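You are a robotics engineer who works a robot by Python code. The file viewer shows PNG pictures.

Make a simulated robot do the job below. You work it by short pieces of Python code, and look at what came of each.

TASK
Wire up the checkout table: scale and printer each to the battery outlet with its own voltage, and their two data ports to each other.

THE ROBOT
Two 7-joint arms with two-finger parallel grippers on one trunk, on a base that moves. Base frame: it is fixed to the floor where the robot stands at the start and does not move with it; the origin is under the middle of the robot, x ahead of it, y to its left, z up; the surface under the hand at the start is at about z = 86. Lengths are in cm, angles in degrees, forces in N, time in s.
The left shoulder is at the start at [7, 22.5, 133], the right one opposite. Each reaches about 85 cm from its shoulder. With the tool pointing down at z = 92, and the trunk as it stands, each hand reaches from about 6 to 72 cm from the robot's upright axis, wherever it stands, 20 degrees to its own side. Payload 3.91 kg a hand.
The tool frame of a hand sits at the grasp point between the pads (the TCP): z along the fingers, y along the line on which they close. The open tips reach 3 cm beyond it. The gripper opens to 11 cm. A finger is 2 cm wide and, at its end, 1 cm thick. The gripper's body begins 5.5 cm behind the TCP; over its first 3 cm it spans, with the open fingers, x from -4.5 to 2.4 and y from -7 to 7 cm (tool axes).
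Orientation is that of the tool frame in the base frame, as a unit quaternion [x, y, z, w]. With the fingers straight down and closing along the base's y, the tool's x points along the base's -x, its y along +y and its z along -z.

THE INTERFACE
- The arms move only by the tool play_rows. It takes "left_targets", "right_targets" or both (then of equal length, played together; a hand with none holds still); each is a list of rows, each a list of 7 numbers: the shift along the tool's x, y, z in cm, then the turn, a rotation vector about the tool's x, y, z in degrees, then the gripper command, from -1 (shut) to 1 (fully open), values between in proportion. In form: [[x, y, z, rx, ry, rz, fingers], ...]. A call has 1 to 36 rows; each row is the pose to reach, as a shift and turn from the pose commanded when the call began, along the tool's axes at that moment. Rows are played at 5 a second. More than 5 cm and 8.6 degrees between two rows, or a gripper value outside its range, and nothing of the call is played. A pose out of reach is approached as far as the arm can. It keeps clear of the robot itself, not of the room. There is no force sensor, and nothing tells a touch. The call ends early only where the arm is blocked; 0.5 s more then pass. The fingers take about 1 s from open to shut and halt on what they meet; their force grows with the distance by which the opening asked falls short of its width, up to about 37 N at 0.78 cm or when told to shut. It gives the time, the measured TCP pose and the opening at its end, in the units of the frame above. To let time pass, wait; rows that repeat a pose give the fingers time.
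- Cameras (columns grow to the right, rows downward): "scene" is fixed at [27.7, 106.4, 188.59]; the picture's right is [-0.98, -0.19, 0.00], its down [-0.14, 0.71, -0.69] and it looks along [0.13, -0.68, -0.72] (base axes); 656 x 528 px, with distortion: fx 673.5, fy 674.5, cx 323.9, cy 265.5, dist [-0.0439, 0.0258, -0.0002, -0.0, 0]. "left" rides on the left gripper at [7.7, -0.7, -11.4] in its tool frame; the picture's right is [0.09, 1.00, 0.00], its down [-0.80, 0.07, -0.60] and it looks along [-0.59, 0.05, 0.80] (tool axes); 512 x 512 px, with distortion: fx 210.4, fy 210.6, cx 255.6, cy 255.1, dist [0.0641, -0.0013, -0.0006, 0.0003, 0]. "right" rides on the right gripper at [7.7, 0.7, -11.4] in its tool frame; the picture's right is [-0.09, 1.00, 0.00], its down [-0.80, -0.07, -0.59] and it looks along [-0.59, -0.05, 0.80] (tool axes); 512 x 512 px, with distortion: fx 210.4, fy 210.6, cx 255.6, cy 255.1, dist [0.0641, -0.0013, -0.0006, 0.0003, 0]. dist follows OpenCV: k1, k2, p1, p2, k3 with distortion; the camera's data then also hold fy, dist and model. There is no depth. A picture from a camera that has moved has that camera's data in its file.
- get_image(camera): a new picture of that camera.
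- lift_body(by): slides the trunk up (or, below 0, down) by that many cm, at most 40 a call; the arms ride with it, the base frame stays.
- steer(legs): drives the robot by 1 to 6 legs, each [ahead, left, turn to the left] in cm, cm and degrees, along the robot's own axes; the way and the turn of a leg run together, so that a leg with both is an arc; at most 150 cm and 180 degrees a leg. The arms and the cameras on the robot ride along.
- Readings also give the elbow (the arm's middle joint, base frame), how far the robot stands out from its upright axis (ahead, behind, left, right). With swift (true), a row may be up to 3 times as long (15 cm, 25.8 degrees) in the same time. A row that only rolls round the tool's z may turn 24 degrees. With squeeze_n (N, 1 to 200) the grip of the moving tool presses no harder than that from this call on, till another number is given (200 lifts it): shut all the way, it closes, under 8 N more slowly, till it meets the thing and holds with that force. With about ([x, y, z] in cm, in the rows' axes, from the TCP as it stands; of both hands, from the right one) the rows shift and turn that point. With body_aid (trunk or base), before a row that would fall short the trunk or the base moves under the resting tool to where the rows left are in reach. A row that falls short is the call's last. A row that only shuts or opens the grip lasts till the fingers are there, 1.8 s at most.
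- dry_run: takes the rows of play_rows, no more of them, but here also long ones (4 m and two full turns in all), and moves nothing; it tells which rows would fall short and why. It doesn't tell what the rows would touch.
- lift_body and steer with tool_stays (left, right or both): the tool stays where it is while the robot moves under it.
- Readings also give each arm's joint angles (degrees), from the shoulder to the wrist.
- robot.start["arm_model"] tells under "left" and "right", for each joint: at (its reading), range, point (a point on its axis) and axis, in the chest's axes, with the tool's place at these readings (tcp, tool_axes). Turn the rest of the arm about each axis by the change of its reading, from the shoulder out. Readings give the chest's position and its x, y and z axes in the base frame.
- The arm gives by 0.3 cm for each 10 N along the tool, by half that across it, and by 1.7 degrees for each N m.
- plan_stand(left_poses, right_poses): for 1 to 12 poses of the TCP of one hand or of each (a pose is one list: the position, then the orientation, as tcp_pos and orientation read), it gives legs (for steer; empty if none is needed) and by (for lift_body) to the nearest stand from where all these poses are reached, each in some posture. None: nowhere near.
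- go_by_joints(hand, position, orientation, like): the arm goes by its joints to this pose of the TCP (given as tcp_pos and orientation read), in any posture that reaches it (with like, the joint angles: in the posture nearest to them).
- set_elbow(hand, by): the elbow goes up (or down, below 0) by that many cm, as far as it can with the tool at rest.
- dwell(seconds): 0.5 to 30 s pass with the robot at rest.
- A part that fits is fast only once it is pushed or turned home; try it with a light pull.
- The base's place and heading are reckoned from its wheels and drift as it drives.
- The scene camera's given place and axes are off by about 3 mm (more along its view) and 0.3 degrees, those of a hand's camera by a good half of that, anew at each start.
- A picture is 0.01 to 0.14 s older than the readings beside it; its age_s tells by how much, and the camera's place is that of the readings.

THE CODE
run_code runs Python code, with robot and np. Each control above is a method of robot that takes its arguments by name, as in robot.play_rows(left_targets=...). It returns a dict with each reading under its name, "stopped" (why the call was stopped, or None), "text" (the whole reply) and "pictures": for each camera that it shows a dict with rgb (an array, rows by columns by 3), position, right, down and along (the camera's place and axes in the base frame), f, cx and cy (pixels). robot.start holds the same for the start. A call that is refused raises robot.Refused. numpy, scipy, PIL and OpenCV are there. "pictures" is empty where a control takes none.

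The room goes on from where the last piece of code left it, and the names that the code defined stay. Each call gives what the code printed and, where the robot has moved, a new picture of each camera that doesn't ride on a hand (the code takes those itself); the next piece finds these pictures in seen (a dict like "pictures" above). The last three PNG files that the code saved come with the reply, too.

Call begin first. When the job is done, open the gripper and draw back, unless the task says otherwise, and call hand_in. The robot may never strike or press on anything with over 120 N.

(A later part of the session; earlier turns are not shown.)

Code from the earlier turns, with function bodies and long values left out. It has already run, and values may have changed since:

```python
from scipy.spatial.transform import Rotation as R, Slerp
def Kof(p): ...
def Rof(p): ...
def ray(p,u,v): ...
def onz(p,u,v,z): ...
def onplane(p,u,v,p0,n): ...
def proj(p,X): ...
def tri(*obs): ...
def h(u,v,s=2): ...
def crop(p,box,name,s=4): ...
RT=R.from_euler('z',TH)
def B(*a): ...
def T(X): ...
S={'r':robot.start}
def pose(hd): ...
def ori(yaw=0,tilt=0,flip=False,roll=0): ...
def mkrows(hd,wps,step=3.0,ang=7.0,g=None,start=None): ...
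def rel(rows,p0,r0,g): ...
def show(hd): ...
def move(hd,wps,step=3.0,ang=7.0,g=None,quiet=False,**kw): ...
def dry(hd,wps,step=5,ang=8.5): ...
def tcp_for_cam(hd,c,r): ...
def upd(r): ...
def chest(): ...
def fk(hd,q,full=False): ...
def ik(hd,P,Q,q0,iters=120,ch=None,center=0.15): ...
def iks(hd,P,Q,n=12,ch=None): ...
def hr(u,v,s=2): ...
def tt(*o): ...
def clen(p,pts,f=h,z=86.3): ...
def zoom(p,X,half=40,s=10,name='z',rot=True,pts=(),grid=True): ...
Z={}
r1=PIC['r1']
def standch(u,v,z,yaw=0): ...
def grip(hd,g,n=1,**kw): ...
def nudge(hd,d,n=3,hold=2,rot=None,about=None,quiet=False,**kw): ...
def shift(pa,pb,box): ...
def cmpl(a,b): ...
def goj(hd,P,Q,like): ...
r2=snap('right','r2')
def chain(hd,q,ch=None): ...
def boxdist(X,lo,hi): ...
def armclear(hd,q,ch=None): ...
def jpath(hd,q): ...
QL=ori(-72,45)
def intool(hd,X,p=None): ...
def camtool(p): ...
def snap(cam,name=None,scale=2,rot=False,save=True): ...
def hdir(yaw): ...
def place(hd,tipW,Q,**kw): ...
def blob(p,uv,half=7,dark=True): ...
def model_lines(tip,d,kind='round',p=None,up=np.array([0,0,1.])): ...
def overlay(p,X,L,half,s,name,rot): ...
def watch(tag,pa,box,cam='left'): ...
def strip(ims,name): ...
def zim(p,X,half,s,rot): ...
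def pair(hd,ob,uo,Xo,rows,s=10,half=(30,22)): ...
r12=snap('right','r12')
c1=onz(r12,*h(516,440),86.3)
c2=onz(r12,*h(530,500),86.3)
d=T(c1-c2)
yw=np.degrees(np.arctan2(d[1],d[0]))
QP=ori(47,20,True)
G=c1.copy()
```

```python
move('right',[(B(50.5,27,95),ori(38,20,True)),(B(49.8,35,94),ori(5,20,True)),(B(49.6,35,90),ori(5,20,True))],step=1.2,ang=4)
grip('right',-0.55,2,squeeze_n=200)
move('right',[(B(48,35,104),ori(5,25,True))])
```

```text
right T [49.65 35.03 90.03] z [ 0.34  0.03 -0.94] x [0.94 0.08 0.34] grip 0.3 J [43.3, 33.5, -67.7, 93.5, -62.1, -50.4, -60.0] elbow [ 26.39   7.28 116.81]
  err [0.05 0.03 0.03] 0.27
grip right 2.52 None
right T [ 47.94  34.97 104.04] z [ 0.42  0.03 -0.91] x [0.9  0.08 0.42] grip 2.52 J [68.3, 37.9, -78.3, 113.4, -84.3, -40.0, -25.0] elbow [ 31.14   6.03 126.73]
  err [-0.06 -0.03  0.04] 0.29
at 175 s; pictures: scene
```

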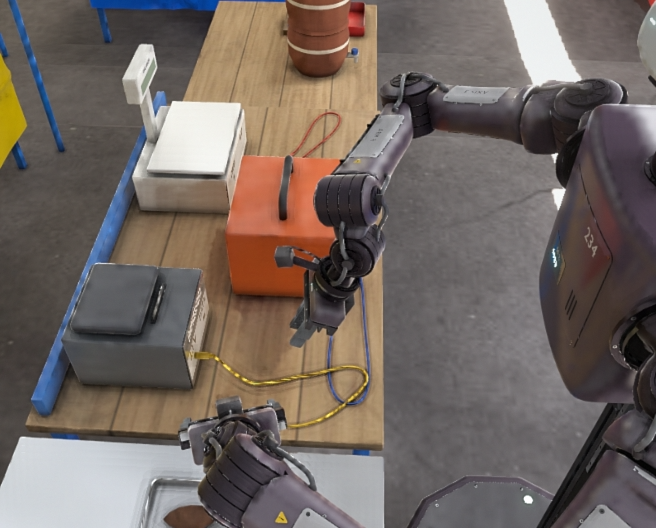

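```python
QB=ori(90,15,False)
for st in [(0.9,44.3,135),(0.9,44.3,128),(2,30,133)]:
    ch=standch(*st); print(st); q=S['r']['right_joint angles']
    for P,Q in [(B(42,22,110),ori(0,10,True)),(B(41,5,110),ori(135,10)),(B(42,-17,108),QB),(B(43.2,-17,89.2),QB),(B(40.5,-17,107),QB),(B(40.5,20,107),QB),(B(50,22,100),ori(180,15)),(B(50,22,89.2),ori(180,15))]:
        q,e,m=ik('right',P,Q,q,ch=ch); print('   R',T(P),q.round(0),round(e,2),round(m),chain('right',q,ch)[3].round(0),armclear('right',q,ch))
```

```text
(0.9, 44.3, 135)
   R [ 42.  22. 110.] [ 111.   58. -113.  126.  -76.   -2.  -24.] 0.0 8 [ 24.  -3. 141.] 22.5
   R [ 41.   5. 110.] [ 121.   73. -126.  101.  -84.   17.  -20.] 1.3 0 [ 17.  -6. 139.] 19.1
   R [ 42. -17. 108.] [ 109.   68. -130.   46.  -84.   34.  -26.] 0.78 0 [ 20.  -5. 138.] 20.6
   R [ 43.2 -17.   89.2] [  68.   52. -126.   22.  -53.   54.  -12.] 0.0 20 [ 25.  -1. 127.] 9.8
   R [ 40.5 -17.  107. ] [ 108.   73. -125.   50.  -84.   29.  -26.] 1.04 0 [ 18.  -6. 137.] 19.9
   R [ 40.5  20.  107. ] [  94.   71. -100.  119.  -73.    9.   48.] 0.0 11 [ 19.  -6. 136.] 17.7
   R [ 50.  22. 100.] [  97.   30. -122.   77.  -74.   23.  -45.] 0.0 10 [ 34.   8. 137.] 13.5
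   R [50.  22.  89.2] [  78.   26. -113.   61.  -72.   13.  -54.] 0.0 12 [ 35.  10. 129.] 9.0
(0.9, 44.3, 128)
   R [ 42.  22. 110.] [ 127.   57. -116.  127.  -79.   10.  -22.] 0.0 5 [ 22.  -2. 138.] 22.5
   R [ 41.   5. 110.] [ 148.   65. -147.  103.  -84.   29.  -19.] 1.86 0 [ 16.  -5. 139.] 19.4
   R [ 42. -17. 108.] [ 128.   64. -147.   47.  -84.   42.  -28.] 4.95 0 [ 20.  -5. 136.] 21.4
   R [ 43.2 -17.   89.2] [  80.   59. -118.   31.  -71.   41.  -24.] 0.0 13 [ 24.  -3. 124.] 9.8
   R [ 40.5 -17.  107. ] [ 131.   68. -147.   52.  -84.   37.  -26.] 4.73 0 [ 18.  -6. 135.] 20.6
   R [ 40.5  20.  107. ] [ 113.   70. -107.  121.  -78.   18.   52.] 0.0 6 [ 19.  -6. 132.] 17.7
   R [ 50.  22. 100.] [ 109.   30. -127.   83.  -76.   31.  -43.] 0.0 8 [ 33.   8. 136.] 13.5
   R [50.  22.  89.2] [  91.   29. -119.   73.  -74.   19.  -47.] 0.0 10 [ 34.   9. 127.] 9.0
(2, 30, 133)
   R [ 42.  22. 110.] [ 119.   28. -114.  122.  -68.    6.    3.] 0.0 16 [ 33.  -5. 146.] 22.5
   R [ 41.   5. 110.] [ 118.   61. -118.  117.  -80.   21.    9.] 0.0 4 [ 23. -18. 140.] 19.3
   R [ 42. -17. 108.] [ 103.   85. -103.   90.  -84.   16.    5.] 2.9 0 [ 13. -22. 134.] 20.6
   R [ 43.2 -17.   89.2] [ 60.  73. -87.  74. -63.  14.   0.] 0.0 21 [ 18. -21. 128.] 9.8
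   R [ 40.5 -17.  107. ] [ 85.  88. -85.  92. -84.  15.   5.] 2.68 0 [ 12. -22. 133.] 19.8
   R [ 40.5  20.  107. ] [ 101.   47. -104.  123.  -67.    7.   76.] 0.0 17 [ 30. -13. 137.] 17.7
   R [ 50.  22. 100.] [ 100.   13. -121.   77.  -71.   29.  -27.] 0.0 13 [ 38.   3. 137.] 13.5
   R [50.  22.  89.2] [  82.    9. -116.   61.  -71.   17.  -37.] 0.0 13 [ 38.   4. 128.] 9.0
at 175 s; pictures: none, as the robot has not moved
```

```python
move('left',[(B(48,62,118),ori(-60,35))],quiet=True)
move('right',[(B(42,20,108),ori(10,15,True))])
r=upd(robot.steer(legs=[[0,-33,0]])); print(r['stopped'],S['r']['robot x, y, heading'],T(chest()[0]))
show('right')
wp=[(B(41,-21,107),ori(-45,-5,True)),(B(42,-21,103),QB)]
dry('right',wp)
```

```text
right T [ 42.09  20.11 107.77] z [ 0.25  0.05 -0.97] x [0.95 0.17 0.26] grip 2.52 J [89.1, 70.8, -92.7, 128.5, -77.0, -13.7, -43.2] elbow [ 19.89  -5.44 135.07]
  err [ 0.09  0.11 -0.23] 0.16
None [-0.18, 11.07, 8.5] [  1.68  11.55 135.32]
right T [ 42.94 -13.01 107.8 ] z [ 0.25  0.05 -0.97] x [0.95 0.17 0.26] grip 2.52 J [89.1, 70.7, -92.7, 128.5, -77.0, -13.7, -43.1] elbow [ 20.69 -38.62 135.24]
every row is in reach
at 181 s; pictures: scene
```

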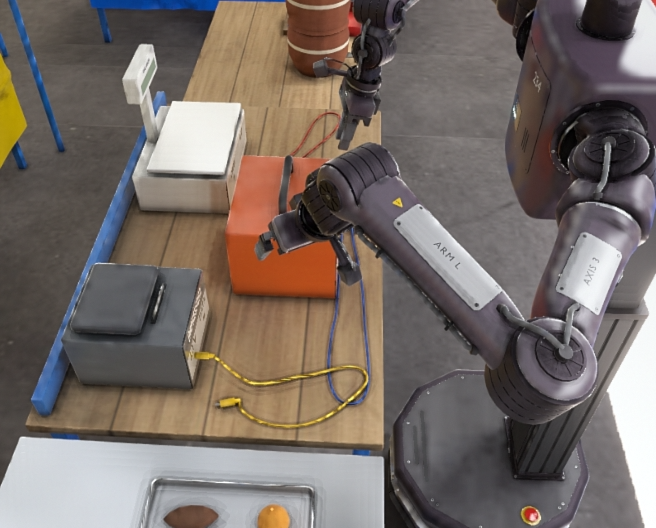

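```python
move('right',wp+[(B(42.5,-19,96),QB)],g=-0.35)
r14=snap('right','r14',rot=True)
```

```text
right T [ 42.47 -19.02  96.01] z [ 0.    0.26 -0.97] x [-0.   -0.97 -0.26] grip 3.63 J [89.6, 71.7, -116.8, 105.6, -55.4, 5.4, 33.1] elbow [ 20.08 -39.26 134.65]
  err [-0.03 -0.02  0.01] 0.2
at 185 s; pictures: scene, r14.png
```

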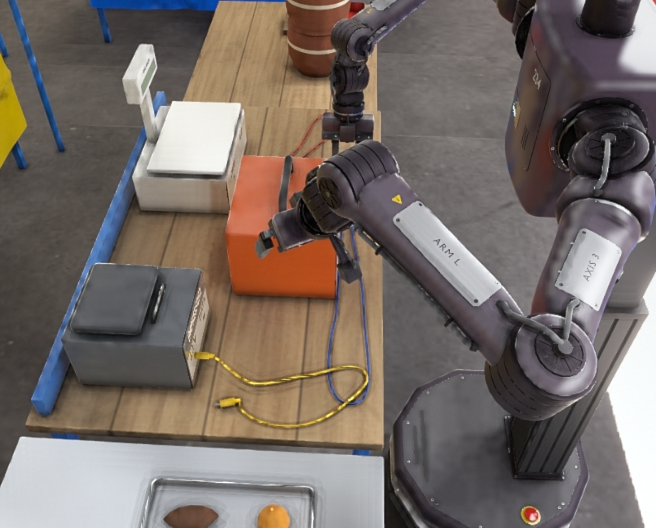

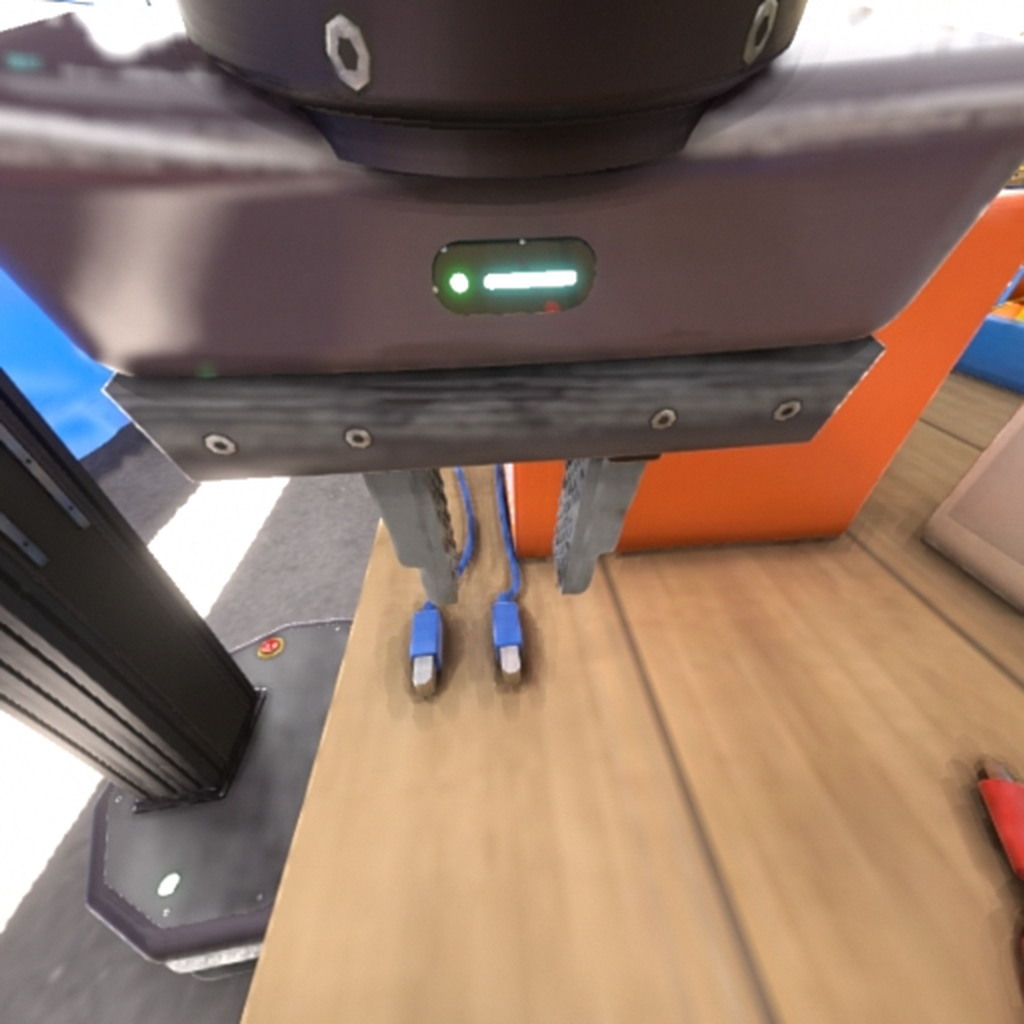

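```python
zoom(r14,hr(470,645),(38,32),14,'z1')
zoom(r12,h(879,92),(22,22),16,'z2',rot=False)
zoom(r2,h(876,531),(22,22),16,'z3',rot=False)
```

```text
at 185 s; pictures: z1.png, z2.png, z3.png
```

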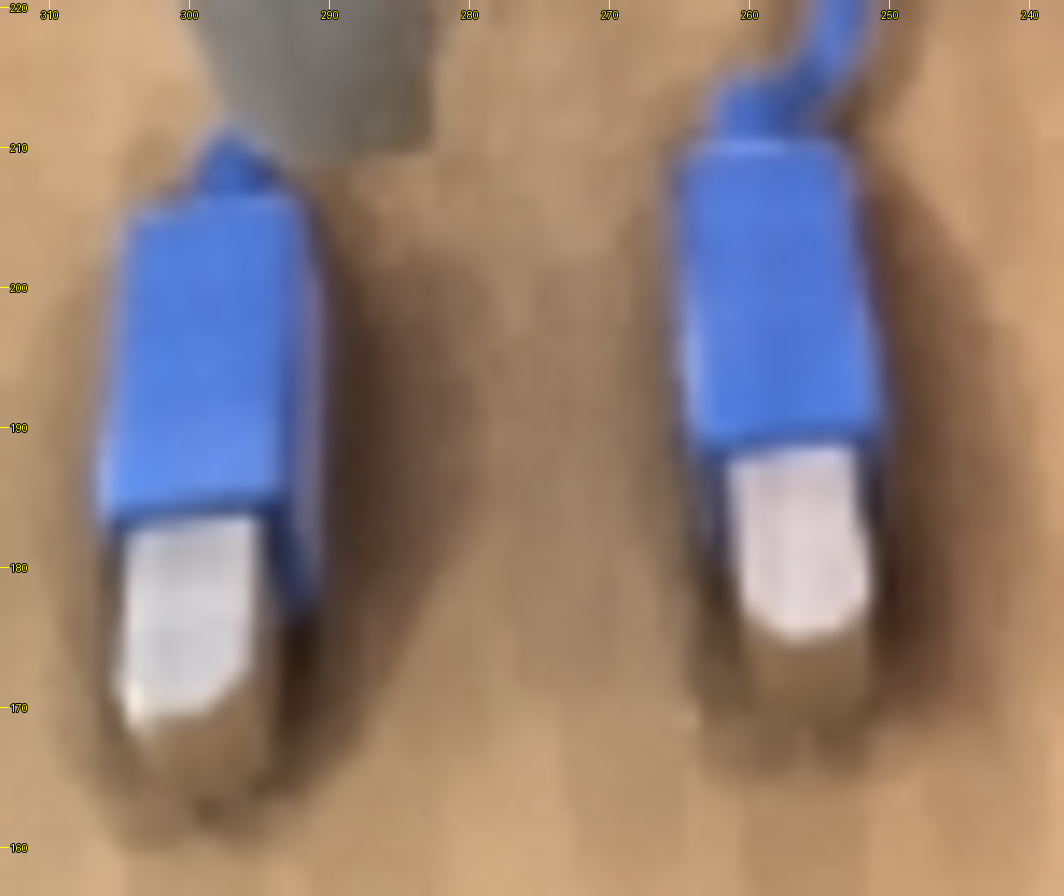

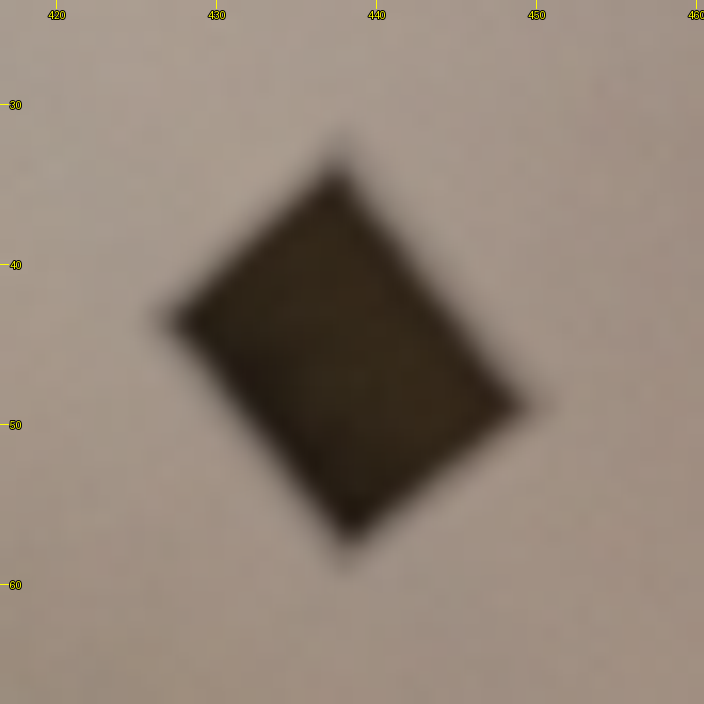

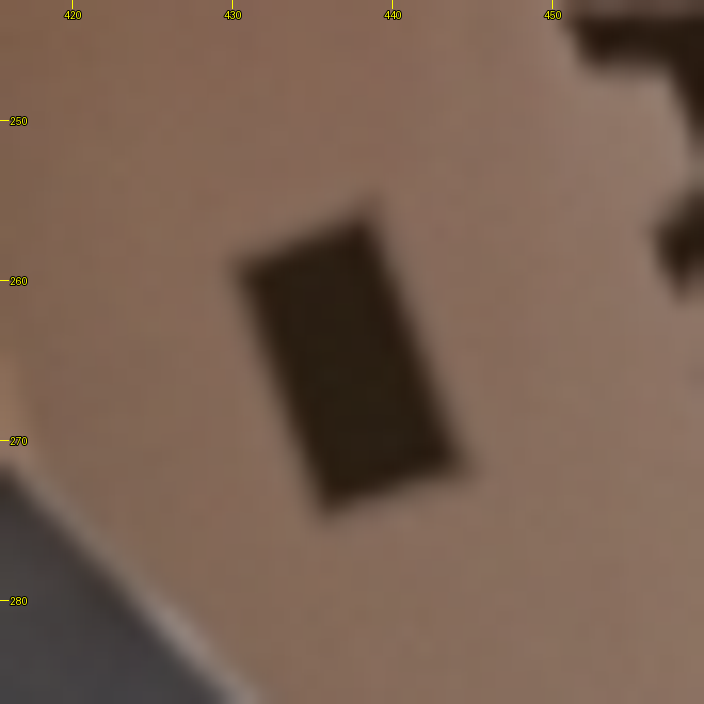

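```python
z1,z2,z3=Z['z1'],Z['z2'],Z['z3']
for z,pts,u in [(z2,[(338,155),(535,406),(348,555),(158,320)],68.0),(z3,[(372,205),(468,472),(324,520),(230,266)],68.5)]:
    P=np.array([T(onplane(*z(*q),B(u,0,0),B(1,0,0))) for q in pts]); print(P, np.linalg.norm(P-np.roll(P,1,0),axis=1))
for zt in (87.3,87.7):
    print(zt,'body top',[T(onz(*z1(*q),zt)) for q in [(680,150),(848,140),(882,428),(692,442)]])
print('tip top',[T(onz(*z1(*q),87.45)) for q in [(727,457),(856,443),(873,598),(743,608),(770,640),(838,634)]])
# r1 side view: near face top/bottom edges
zoom(r1,hr(440,685),(50,40),10,'tmp/z'); zz=Z['tmp/z']
for nm,top,bot in [('inner body',(700,190),(700,290)),('outer body',(595,582),(603,680)),('inner tip',(800,199),(802,275)),('outer tip',(715,592),(720,665))]:
    b=onz(*zz(*bot),86.05 if 'body' in nm else 86.25); t=onplane(*zz(*top),b,B(1,0,0)); print(nm,T(b),T(t))
```

```text
[[68.   23.65 90.8 ]
 [68.   22.31 90.8 ]
 [68.   22.3  89.84]
 [68.   23.66 89.84]] [0.97 1.35 0.96 1.36]
[[ 68.5  -18.04  90.81]
 [ 68.5  -19.43  90.79]
 [ 68.5  -19.45  89.85]
 [ 68.5  -18.06  89.82]] [0.99 1.39 0.94 1.4 ]
87.3 body top [array([ 41.6 , -14.81,  87.3 ]), array([ 42.88, -14.85,  87.3 ]), array([ 42.87, -17.37,  87.3 ]), array([ 41.55, -17.34,  87.3 ])]
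87.7 body top [array([ 41.6 , -15.14,  87.7 ]), array([ 42.85, -15.18,  87.7 ]), array([ 42.84, -17.64,  87.7 ]), array([ 41.56, -17.62,  87.7 ])]
tip top [array([ 41.79, -17.59,  87.45]), array([ 42.67, -17.57,  87.45]), array([ 42.67, -18.72,  87.45]), array([ 41.82, -18.71,  87.45]), array([ 41.98, -18.95,  87.45]), array([ 42.42, -18.95,  87.45])]
inner body [ 41.52 -17.4   86.05] [ 41.52 -17.5   87.63]
outer body [ 37.53 -17.49  86.05] [ 37.53 -17.55  87.56]
inner tip [ 41.71 -18.46  86.25] [ 41.71 -18.48  87.44]
outer tip [ 37.71 -18.51  86.25] [ 37.71 -18.54  87.37]
at 185 s; pictures: z.png
```

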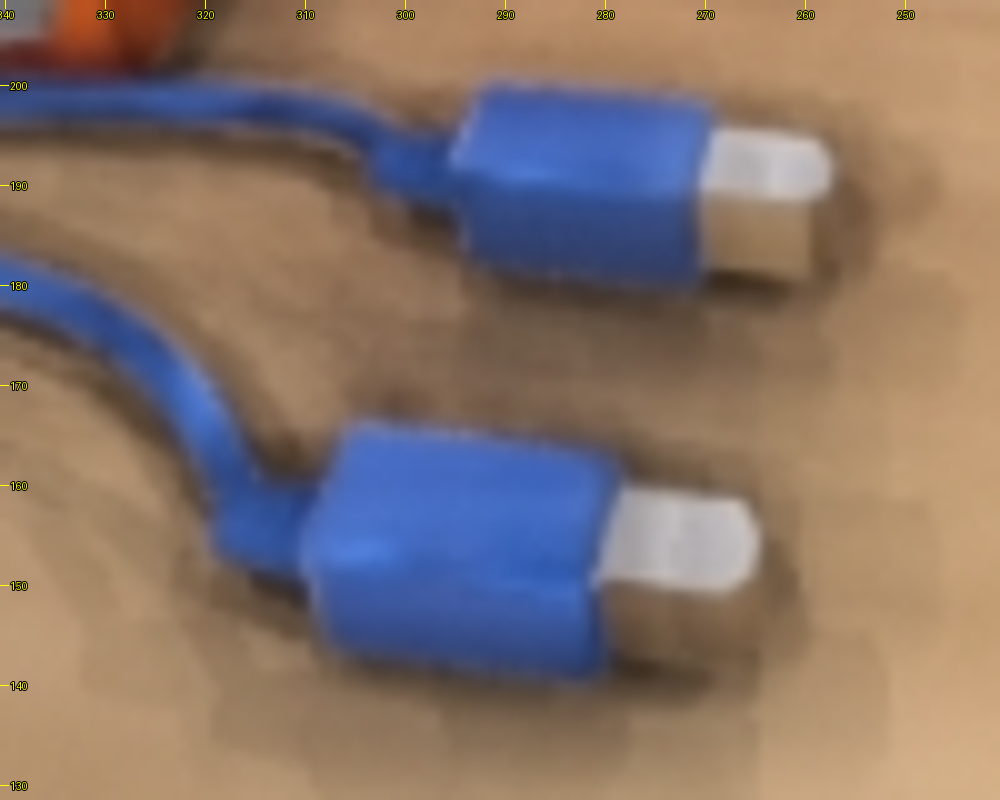

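```python
C=B(42.2,-16.45,86.75)
G=C-QB.apply([0,0,3])
move('right',[(G+[0,0,2.5],QB),(G,QB)],step=1.5,g=-0.45)
grip('right',-1,3,squeeze_n=25)
nudge('right',[-1.0,0,5],n=4,hold=0)
r15=snap('right','r15',rot=True)
```

```text
right T [ 42.28 -17.32  89.8 ] z [ 0.    0.26 -0.97] x [-0.   -0.97 -0.26] grip 3.02 J [83.1, 64.4, -121.0, 100.1, -45.0, 3.5, 34.0] elbow [ 22.8  -37.46 132.63]
  err [ 0.08 -0.1   0.15] 0.2
grip right 1.21 None
nudge right [-1.  0.  5.] moved [-0.86 -0.03  4.85] now [ 41.34 -17.3   94.66] z [ 0.    0.26 -0.97] grip 1.2
at 191 s; pictures: scene, r15.png
```

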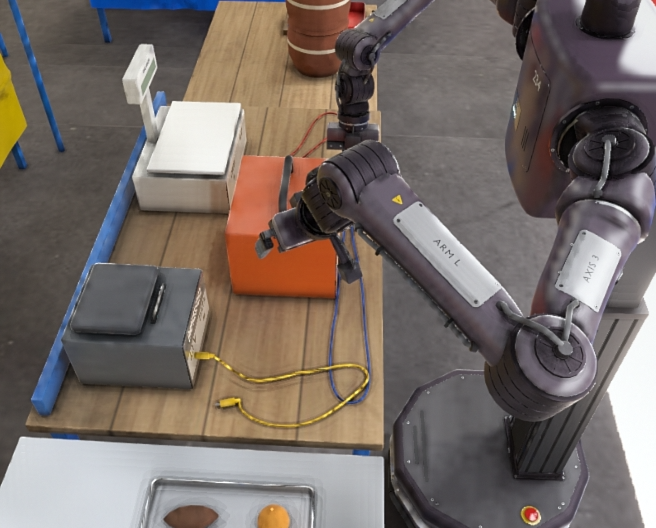

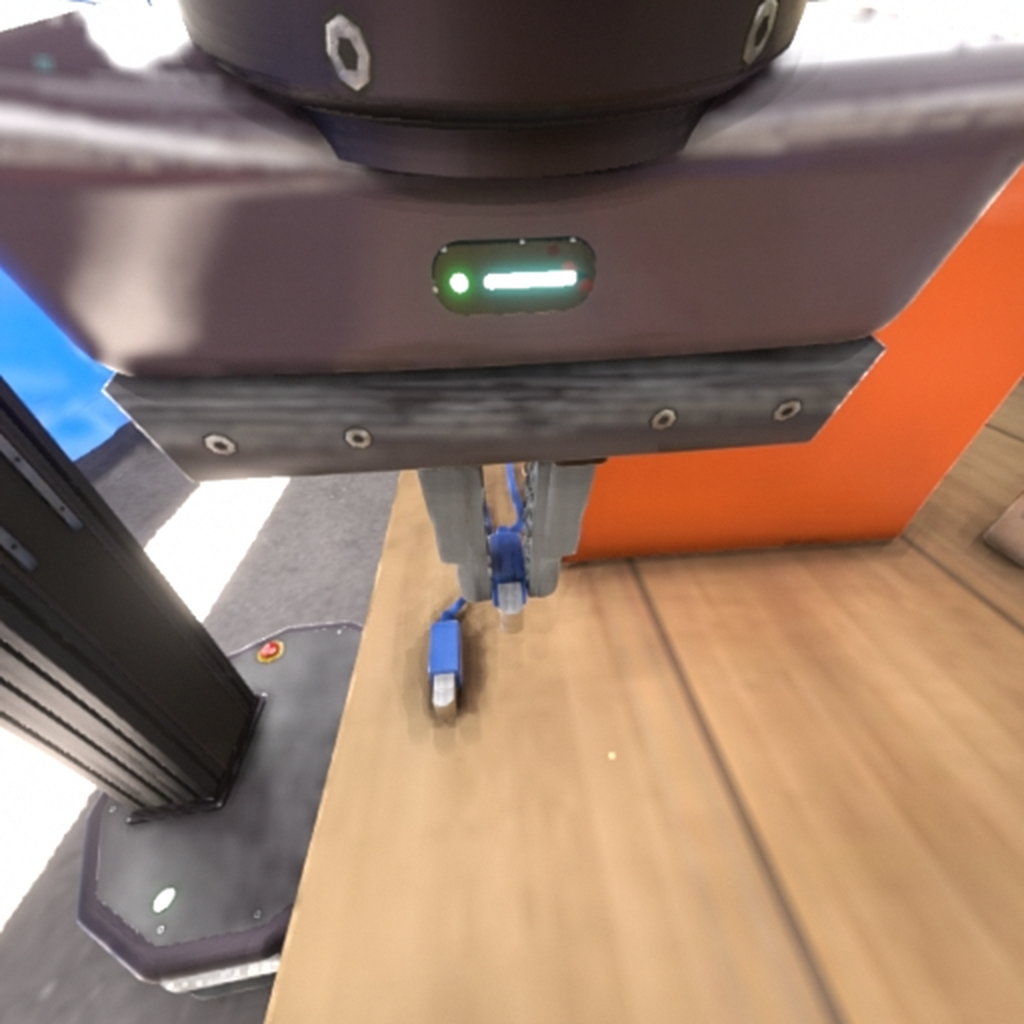

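```python
move('left',[(B(45,52,118),ori(-60,35))],quiet=True)
QB2=ori(90,5,False)
move('right',[(B(41,-16,101),QB),(B(41,-12,108),QB2),(B(41,3,109),QB2)],step=1.5)
l27=snap('left','l27',rot=True)
```

```text
right T [ 40.85   3.29 109.13] z [-0.    0.08 -1.  ] x [ 0.   -1.   -0.08] grip 1.2 J [108.6, 34.1, -110.3, 119.4, -69.3, 8.9, 85.2] elbow [ 33.44 -26.2  142.83]
  err [-0.15  0.29  0.13] 0.32
at 198 s; pictures: scene, l27.png
```

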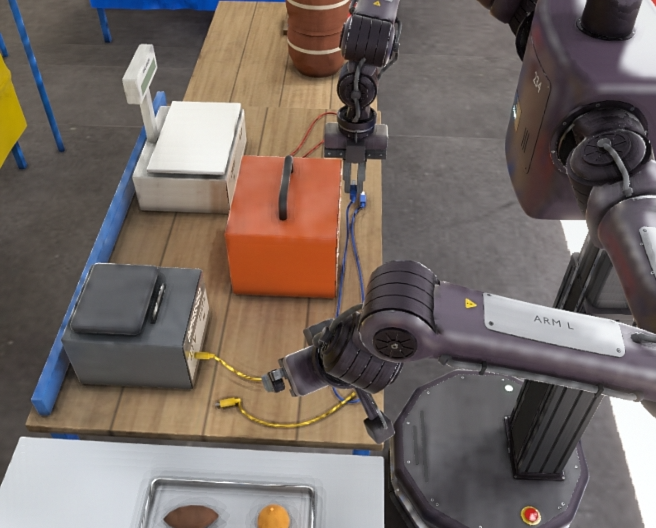

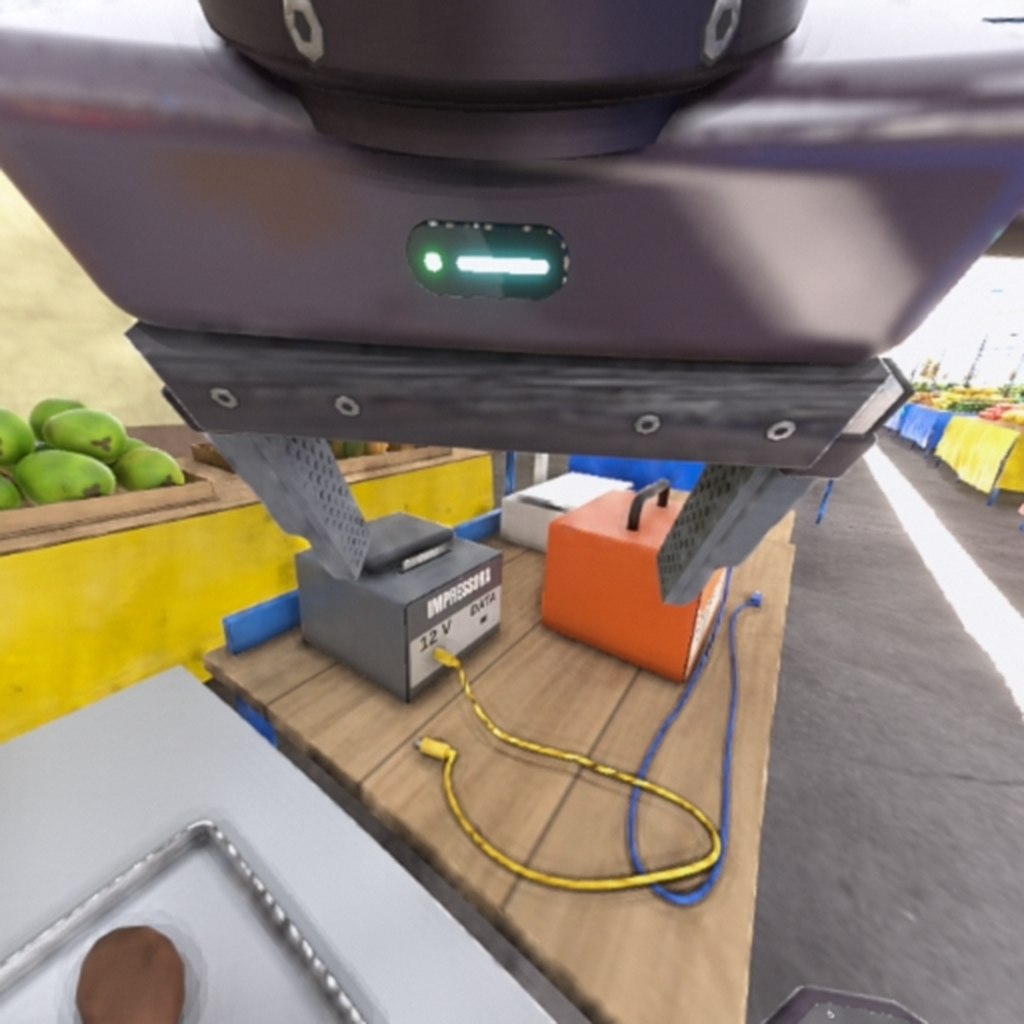

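```python
wp=[(B(43,15,108),ori(110,5)),(B(50,21.5,104),ori(160,8)),(B(52,22,97),ori(180,8))]
d=dry('right',wp)
if 'every row' in d['text']:
    move('right',wp,step=1.5,ang=5)
l28=snap('left','l28',rot=True); r16=snap('right','r16')
```

```text
right hand would fall short: row 12 (row 12: the arm would meet the robot's body; short by 1.0 cm and 3.0 degrees; the last pose is in reach with the trunk moved by -5.0 cm; with body_aid the robot looks for a place from which the rows are in reach)
at 198 s; pictures: scene, l28.png, r16.png
```

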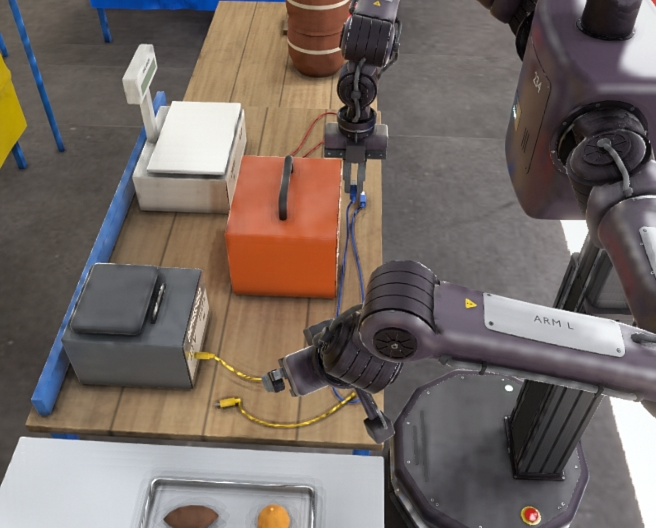

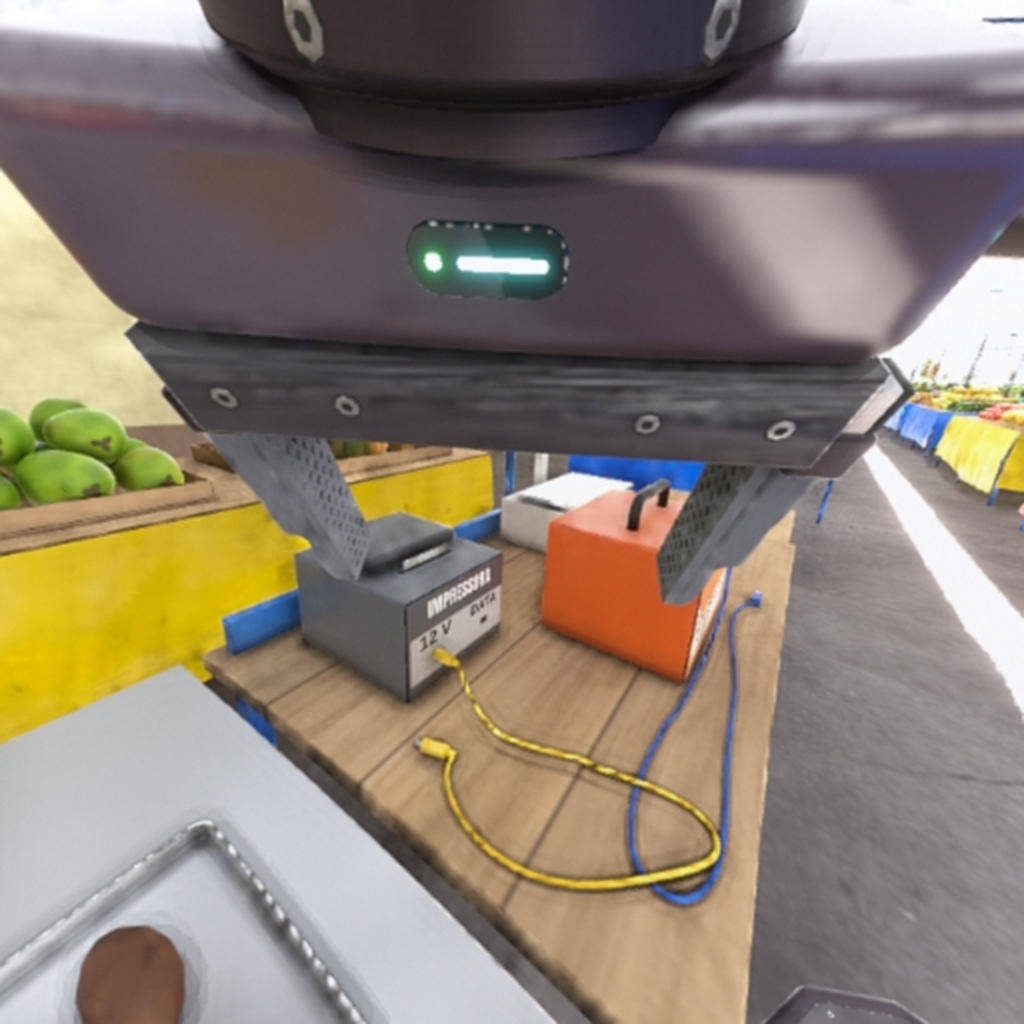

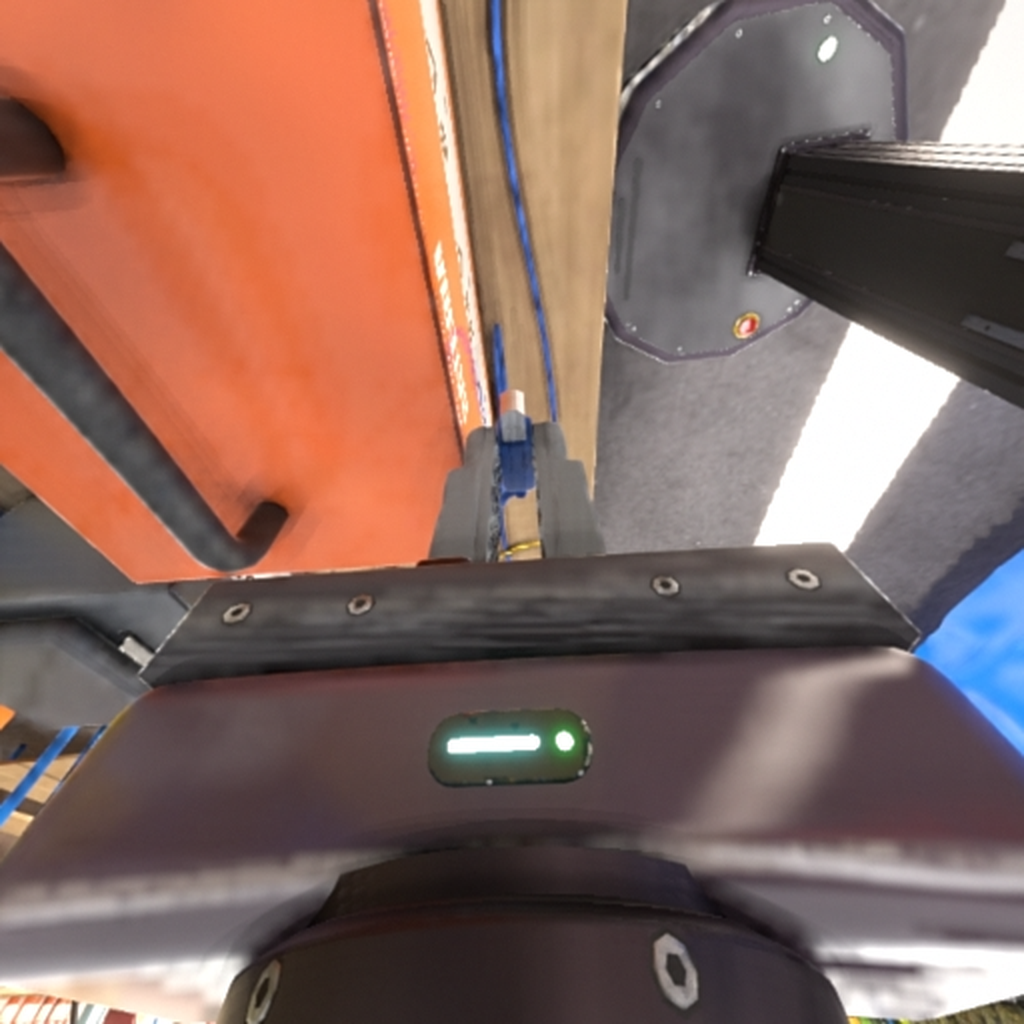

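```python
move('left',[(B(48,45,116),ori(-60,35))],quiet=True)
r=upd(robot.steer(legs=[[0,24,0]],tool_stays='right')); print(r['stopped'],S['r']['robot x, y, heading'],T(chest()[0])); show('right')
wp=[(B(43,15,108),ori(110,5)),(B(50,21.5,104),ori(160,8)),(B(52,22,97),ori(180,8))]
d=dry('right',wp)
if 'every row' in d['text']:
    move('right',wp,step=1.5,ang=5)
l28=snap('left','l28',rot=True); r16=snap('right','r16')
```

```text
None [-4.17, 35.49, 7.9] [  1.25  35.6  135.33]
right T [ 40.8    3.53 109.06] z [ 0.    0.08 -1.  ] x [ 0.   -1.   -0.08] grip 1.2 J [117.0, 75.5, -120.3, 118.2, -80.1, 7.3, 42.1] elbow [ 17.4  -15.12 138.61]
every row is in reach
right T [51.8  22.13 96.99] z [-0.14  0.   -0.99] x [ 0.99  0.01 -0.14] grip 1.21 J [97.8, 20.7, -126.8, 80.3, -61.2, 19.6, -29.6] elbow [ 36.62   4.64 137.78]
  err [-0.2   0.13 -0.01] 0.44
at 211 s; pictures: scene, l28.png, r16.png
```

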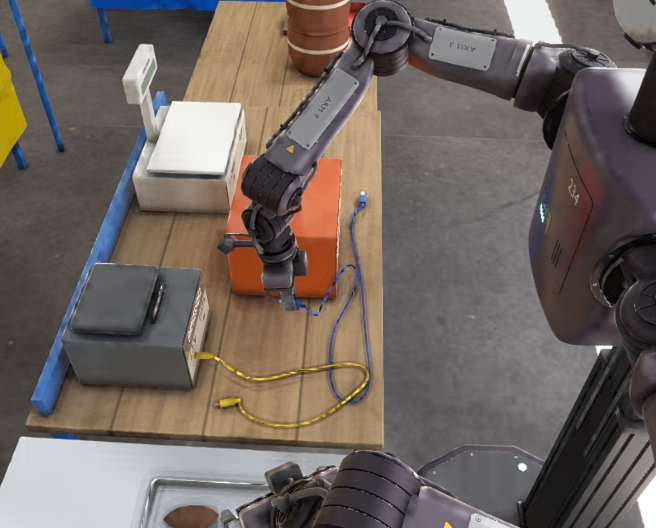

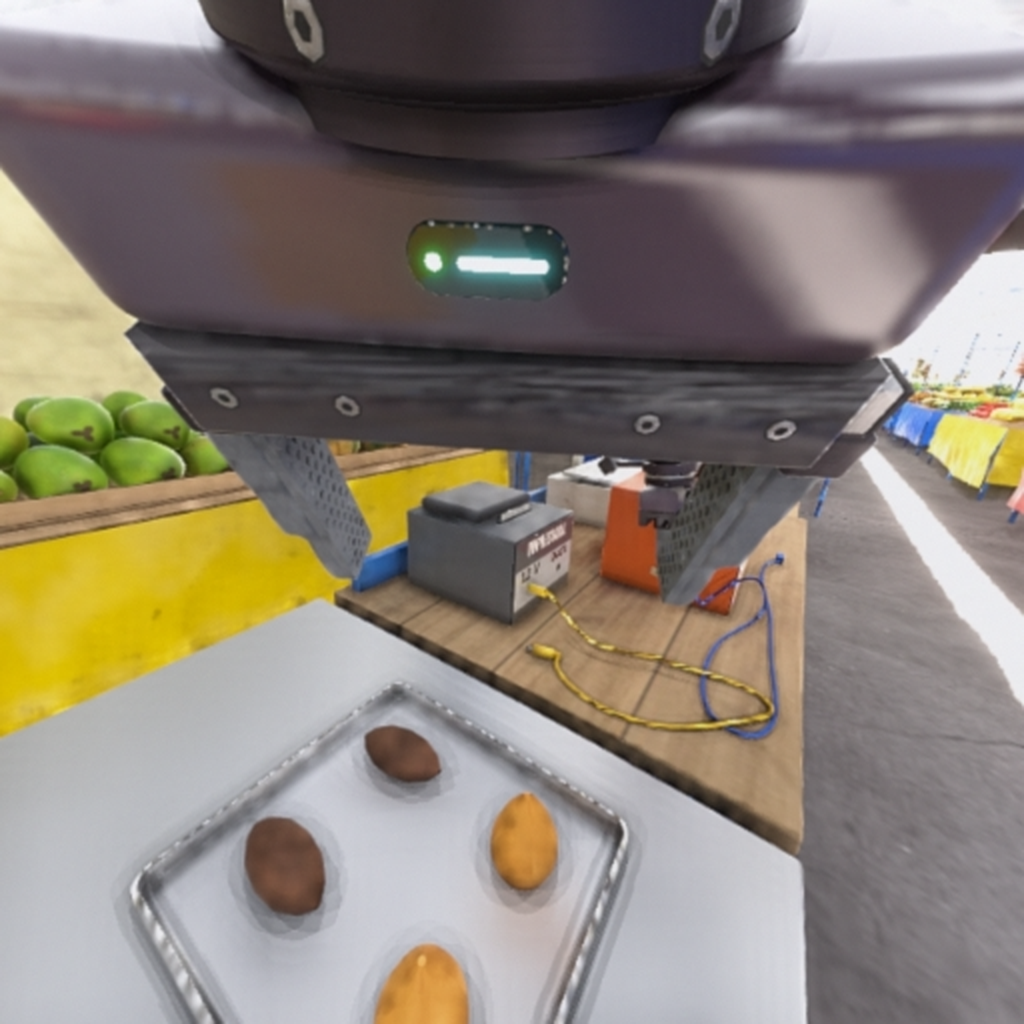

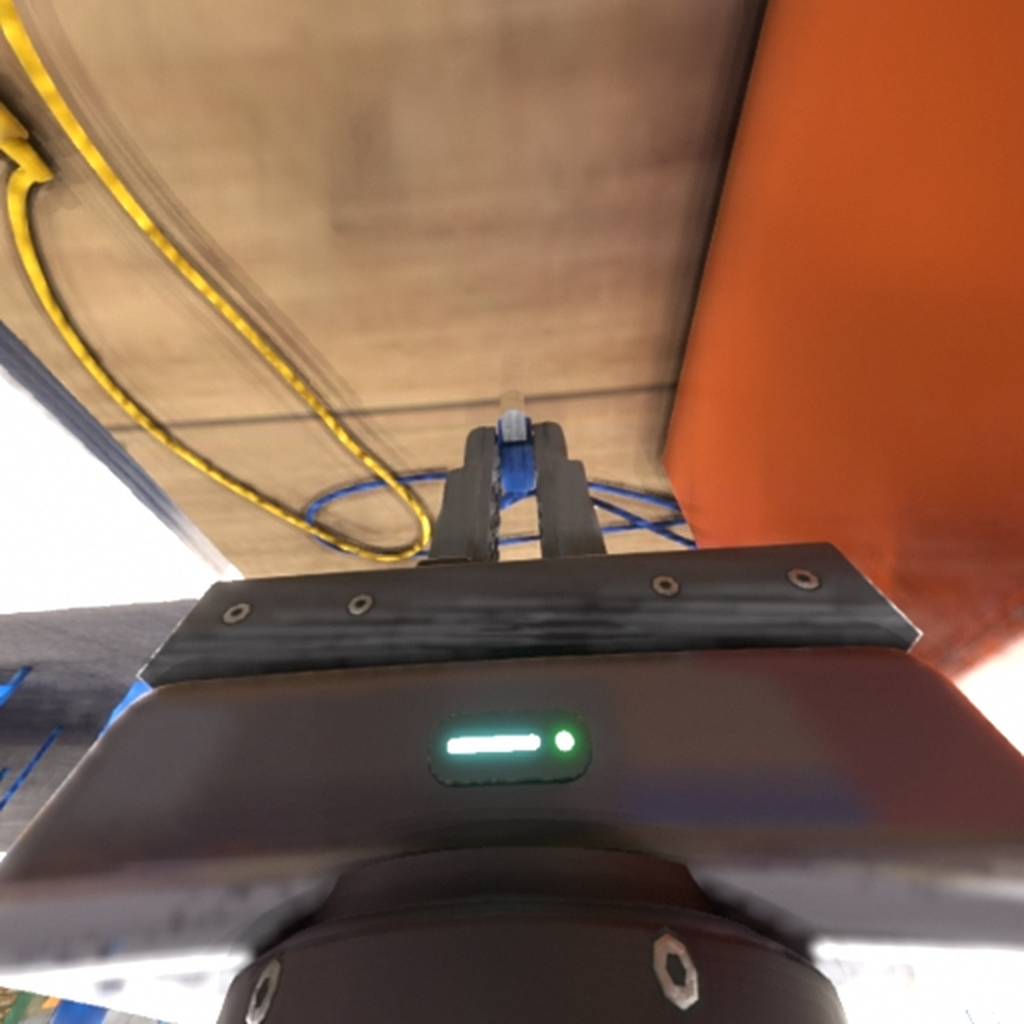

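```python
q=S['r']['right_joint angles']; CP=np.array([0,0,3.0])
for yaw in (0,30):
  q=S['r']['right_joint angles']
  for rl in (0,-25,-50):
    Q=RT*R.from_euler('z',yaw,degrees=True)*R.from_euler('x',rl,degrees=True)*RT.inv()*ori(180,15)
    P=B(52,24,87.6)-Q.apply(CP); q,e,m=ik('right',P,Q,q); print(yaw,rl,T(P),T(Q.apply([0,0,1])),q.round(0),round(e,2),round(m),chain('right',q)[3:6].round(0).tolist(),armclear('right',q))
```

```text
0 0 [52.78 24.   90.5 ] [-0.26  0.   -0.97] [  80.   10. -116.   51.  -73.   20.  -47.] 0.0 11 [[38.0, 11.0, 129.0], [58.0, 26.0, 116.0], [58.0, 24.0, 109.0]] 11.0
0 -25 [52.78 25.22 90.23] [-0.26 -0.41 -0.88] [  76.  -21. -147.   24.  -78.   47.  -39.] 8.14 0 [[34.0, 26.0, 127.0], [54.0, 41.0, 113.0], [57.0, 36.0, 108.0]] 21.6
0 -50 [52.78 26.22 89.46] [-0.26 -0.74 -0.62] [ 101.  -23. -147.   46.  -29.   85.    7.] 34.71 0 [[35.0, 27.0, 139.0], [53.0, 45.0, 126.0], [58.0, 46.0, 121.0]] 36.3
30 0 [52.67 24.39 90.5 ] [-0.22 -0.13 -0.97] [  80.    5. -118.   49.  -75.   16.  -73.] 0.0 9 [[38.0, 13.0, 129.0], [57.0, 29.0, 116.0], [57.0, 27.0, 109.0]] 13.1
30 -25 [52.06 25.45 90.23] [-0.02 -0.48 -0.88] [  77.   -7. -122.   46.  -84.   -3.  -58.] 0.16 0 [[37.0, 19.0, 128.0], [53.0, 38.0, 114.0], [52.0, 35.0, 107.0]] 19.0
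30 -50 [51.56 26.31 89.46] [ 0.15 -0.77 -0.62] [  51.  -16.  -52.   18.  -84. -103.  -76.] 0.17 0 [[31.0, 23.0, 118.0], [53.0, 36.0, 105.0], [49.0, 41.0, 101.0]] 18.9
at 211 s; pictures: none, as the robot has not moved
```

```python
QD=ori(180,15)
move('left',[(tcp_for_cam('left',B(50,60,102),ori(-80,45)),ori(-80,45))],quiet=True)
G=B(53,23,86.8)-QD.apply(CP)
move('right',[(G+[0,0,2],QD),(G,QD)],step=1.2)
grip('right',-0.4,3,squeeze_n=200)
r17=snap('right','r17'); l29=snap('left','l29',rot=True)
```

```text
right T [54.15 23.   89.8 ] z [-0.26  0.   -0.97] x [ 0.97  0.   -0.26] grip 1.21 J [82.9, 7.1, -128.5, 50.3, -64.0, 29.4, -41.9] elbow [ 37.59  11.35 130.75]
  err [ 0.38 -0.    0.1 ] 0.16
grip right 3.28 None
at 217 s; pictures: scene, r17.png, l29.png
```

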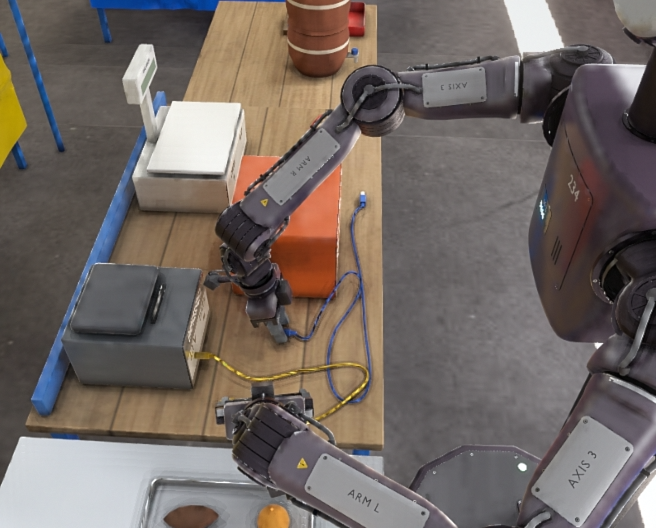

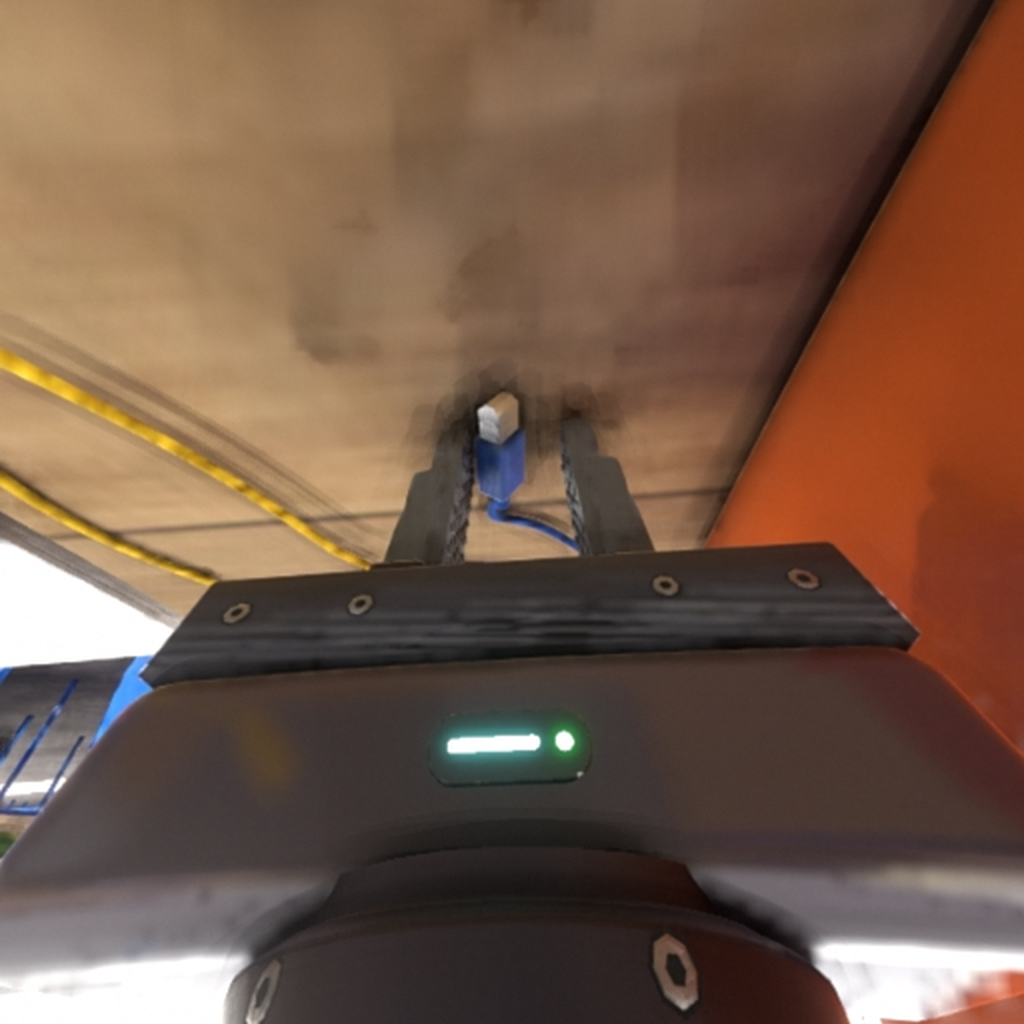

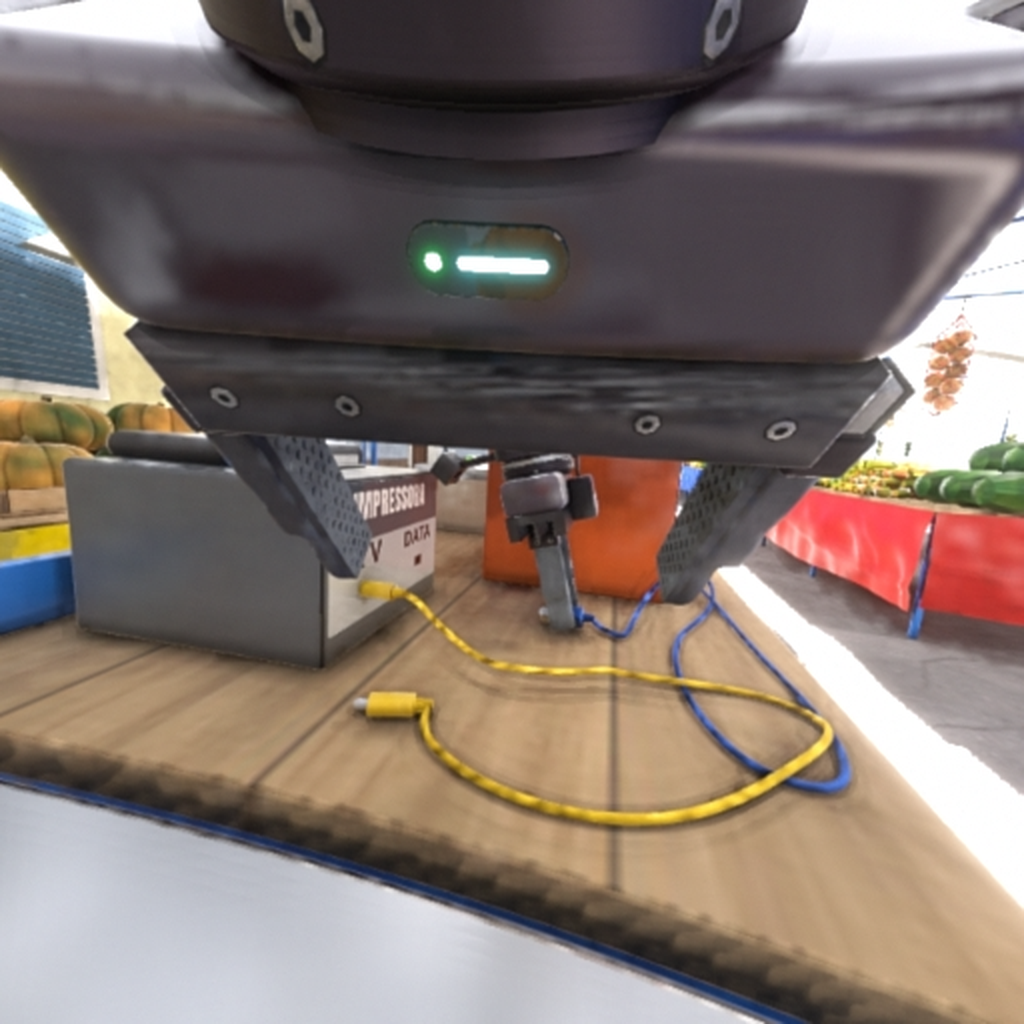

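```python
grip('right',-0.1,3)
r18=snap('right','r18',save=False)
nudge('right',[0,0,4],n=3)
r19=snap('right','r19',save=False); l30=snap('left','l30',save=False)
zoom(r18,(250,225),(40,35),10,'z1',rot=False); zoom(r19,B(53,23.5,86.7),(40,35),10,'z2',rot=False); zoom(l30,B(53,23.5,86.7),(40,25),10,'z3')
```

```text
grip right 4.93 None
nudge right [0. 0. 4.] moved [0.1  0.03 4.11] now [54.   22.86 93.64] z [-0.26 -0.   -0.97] grip 4.93
at 220 s; pictures: scene, z1.png, z2.png, z3.png
```

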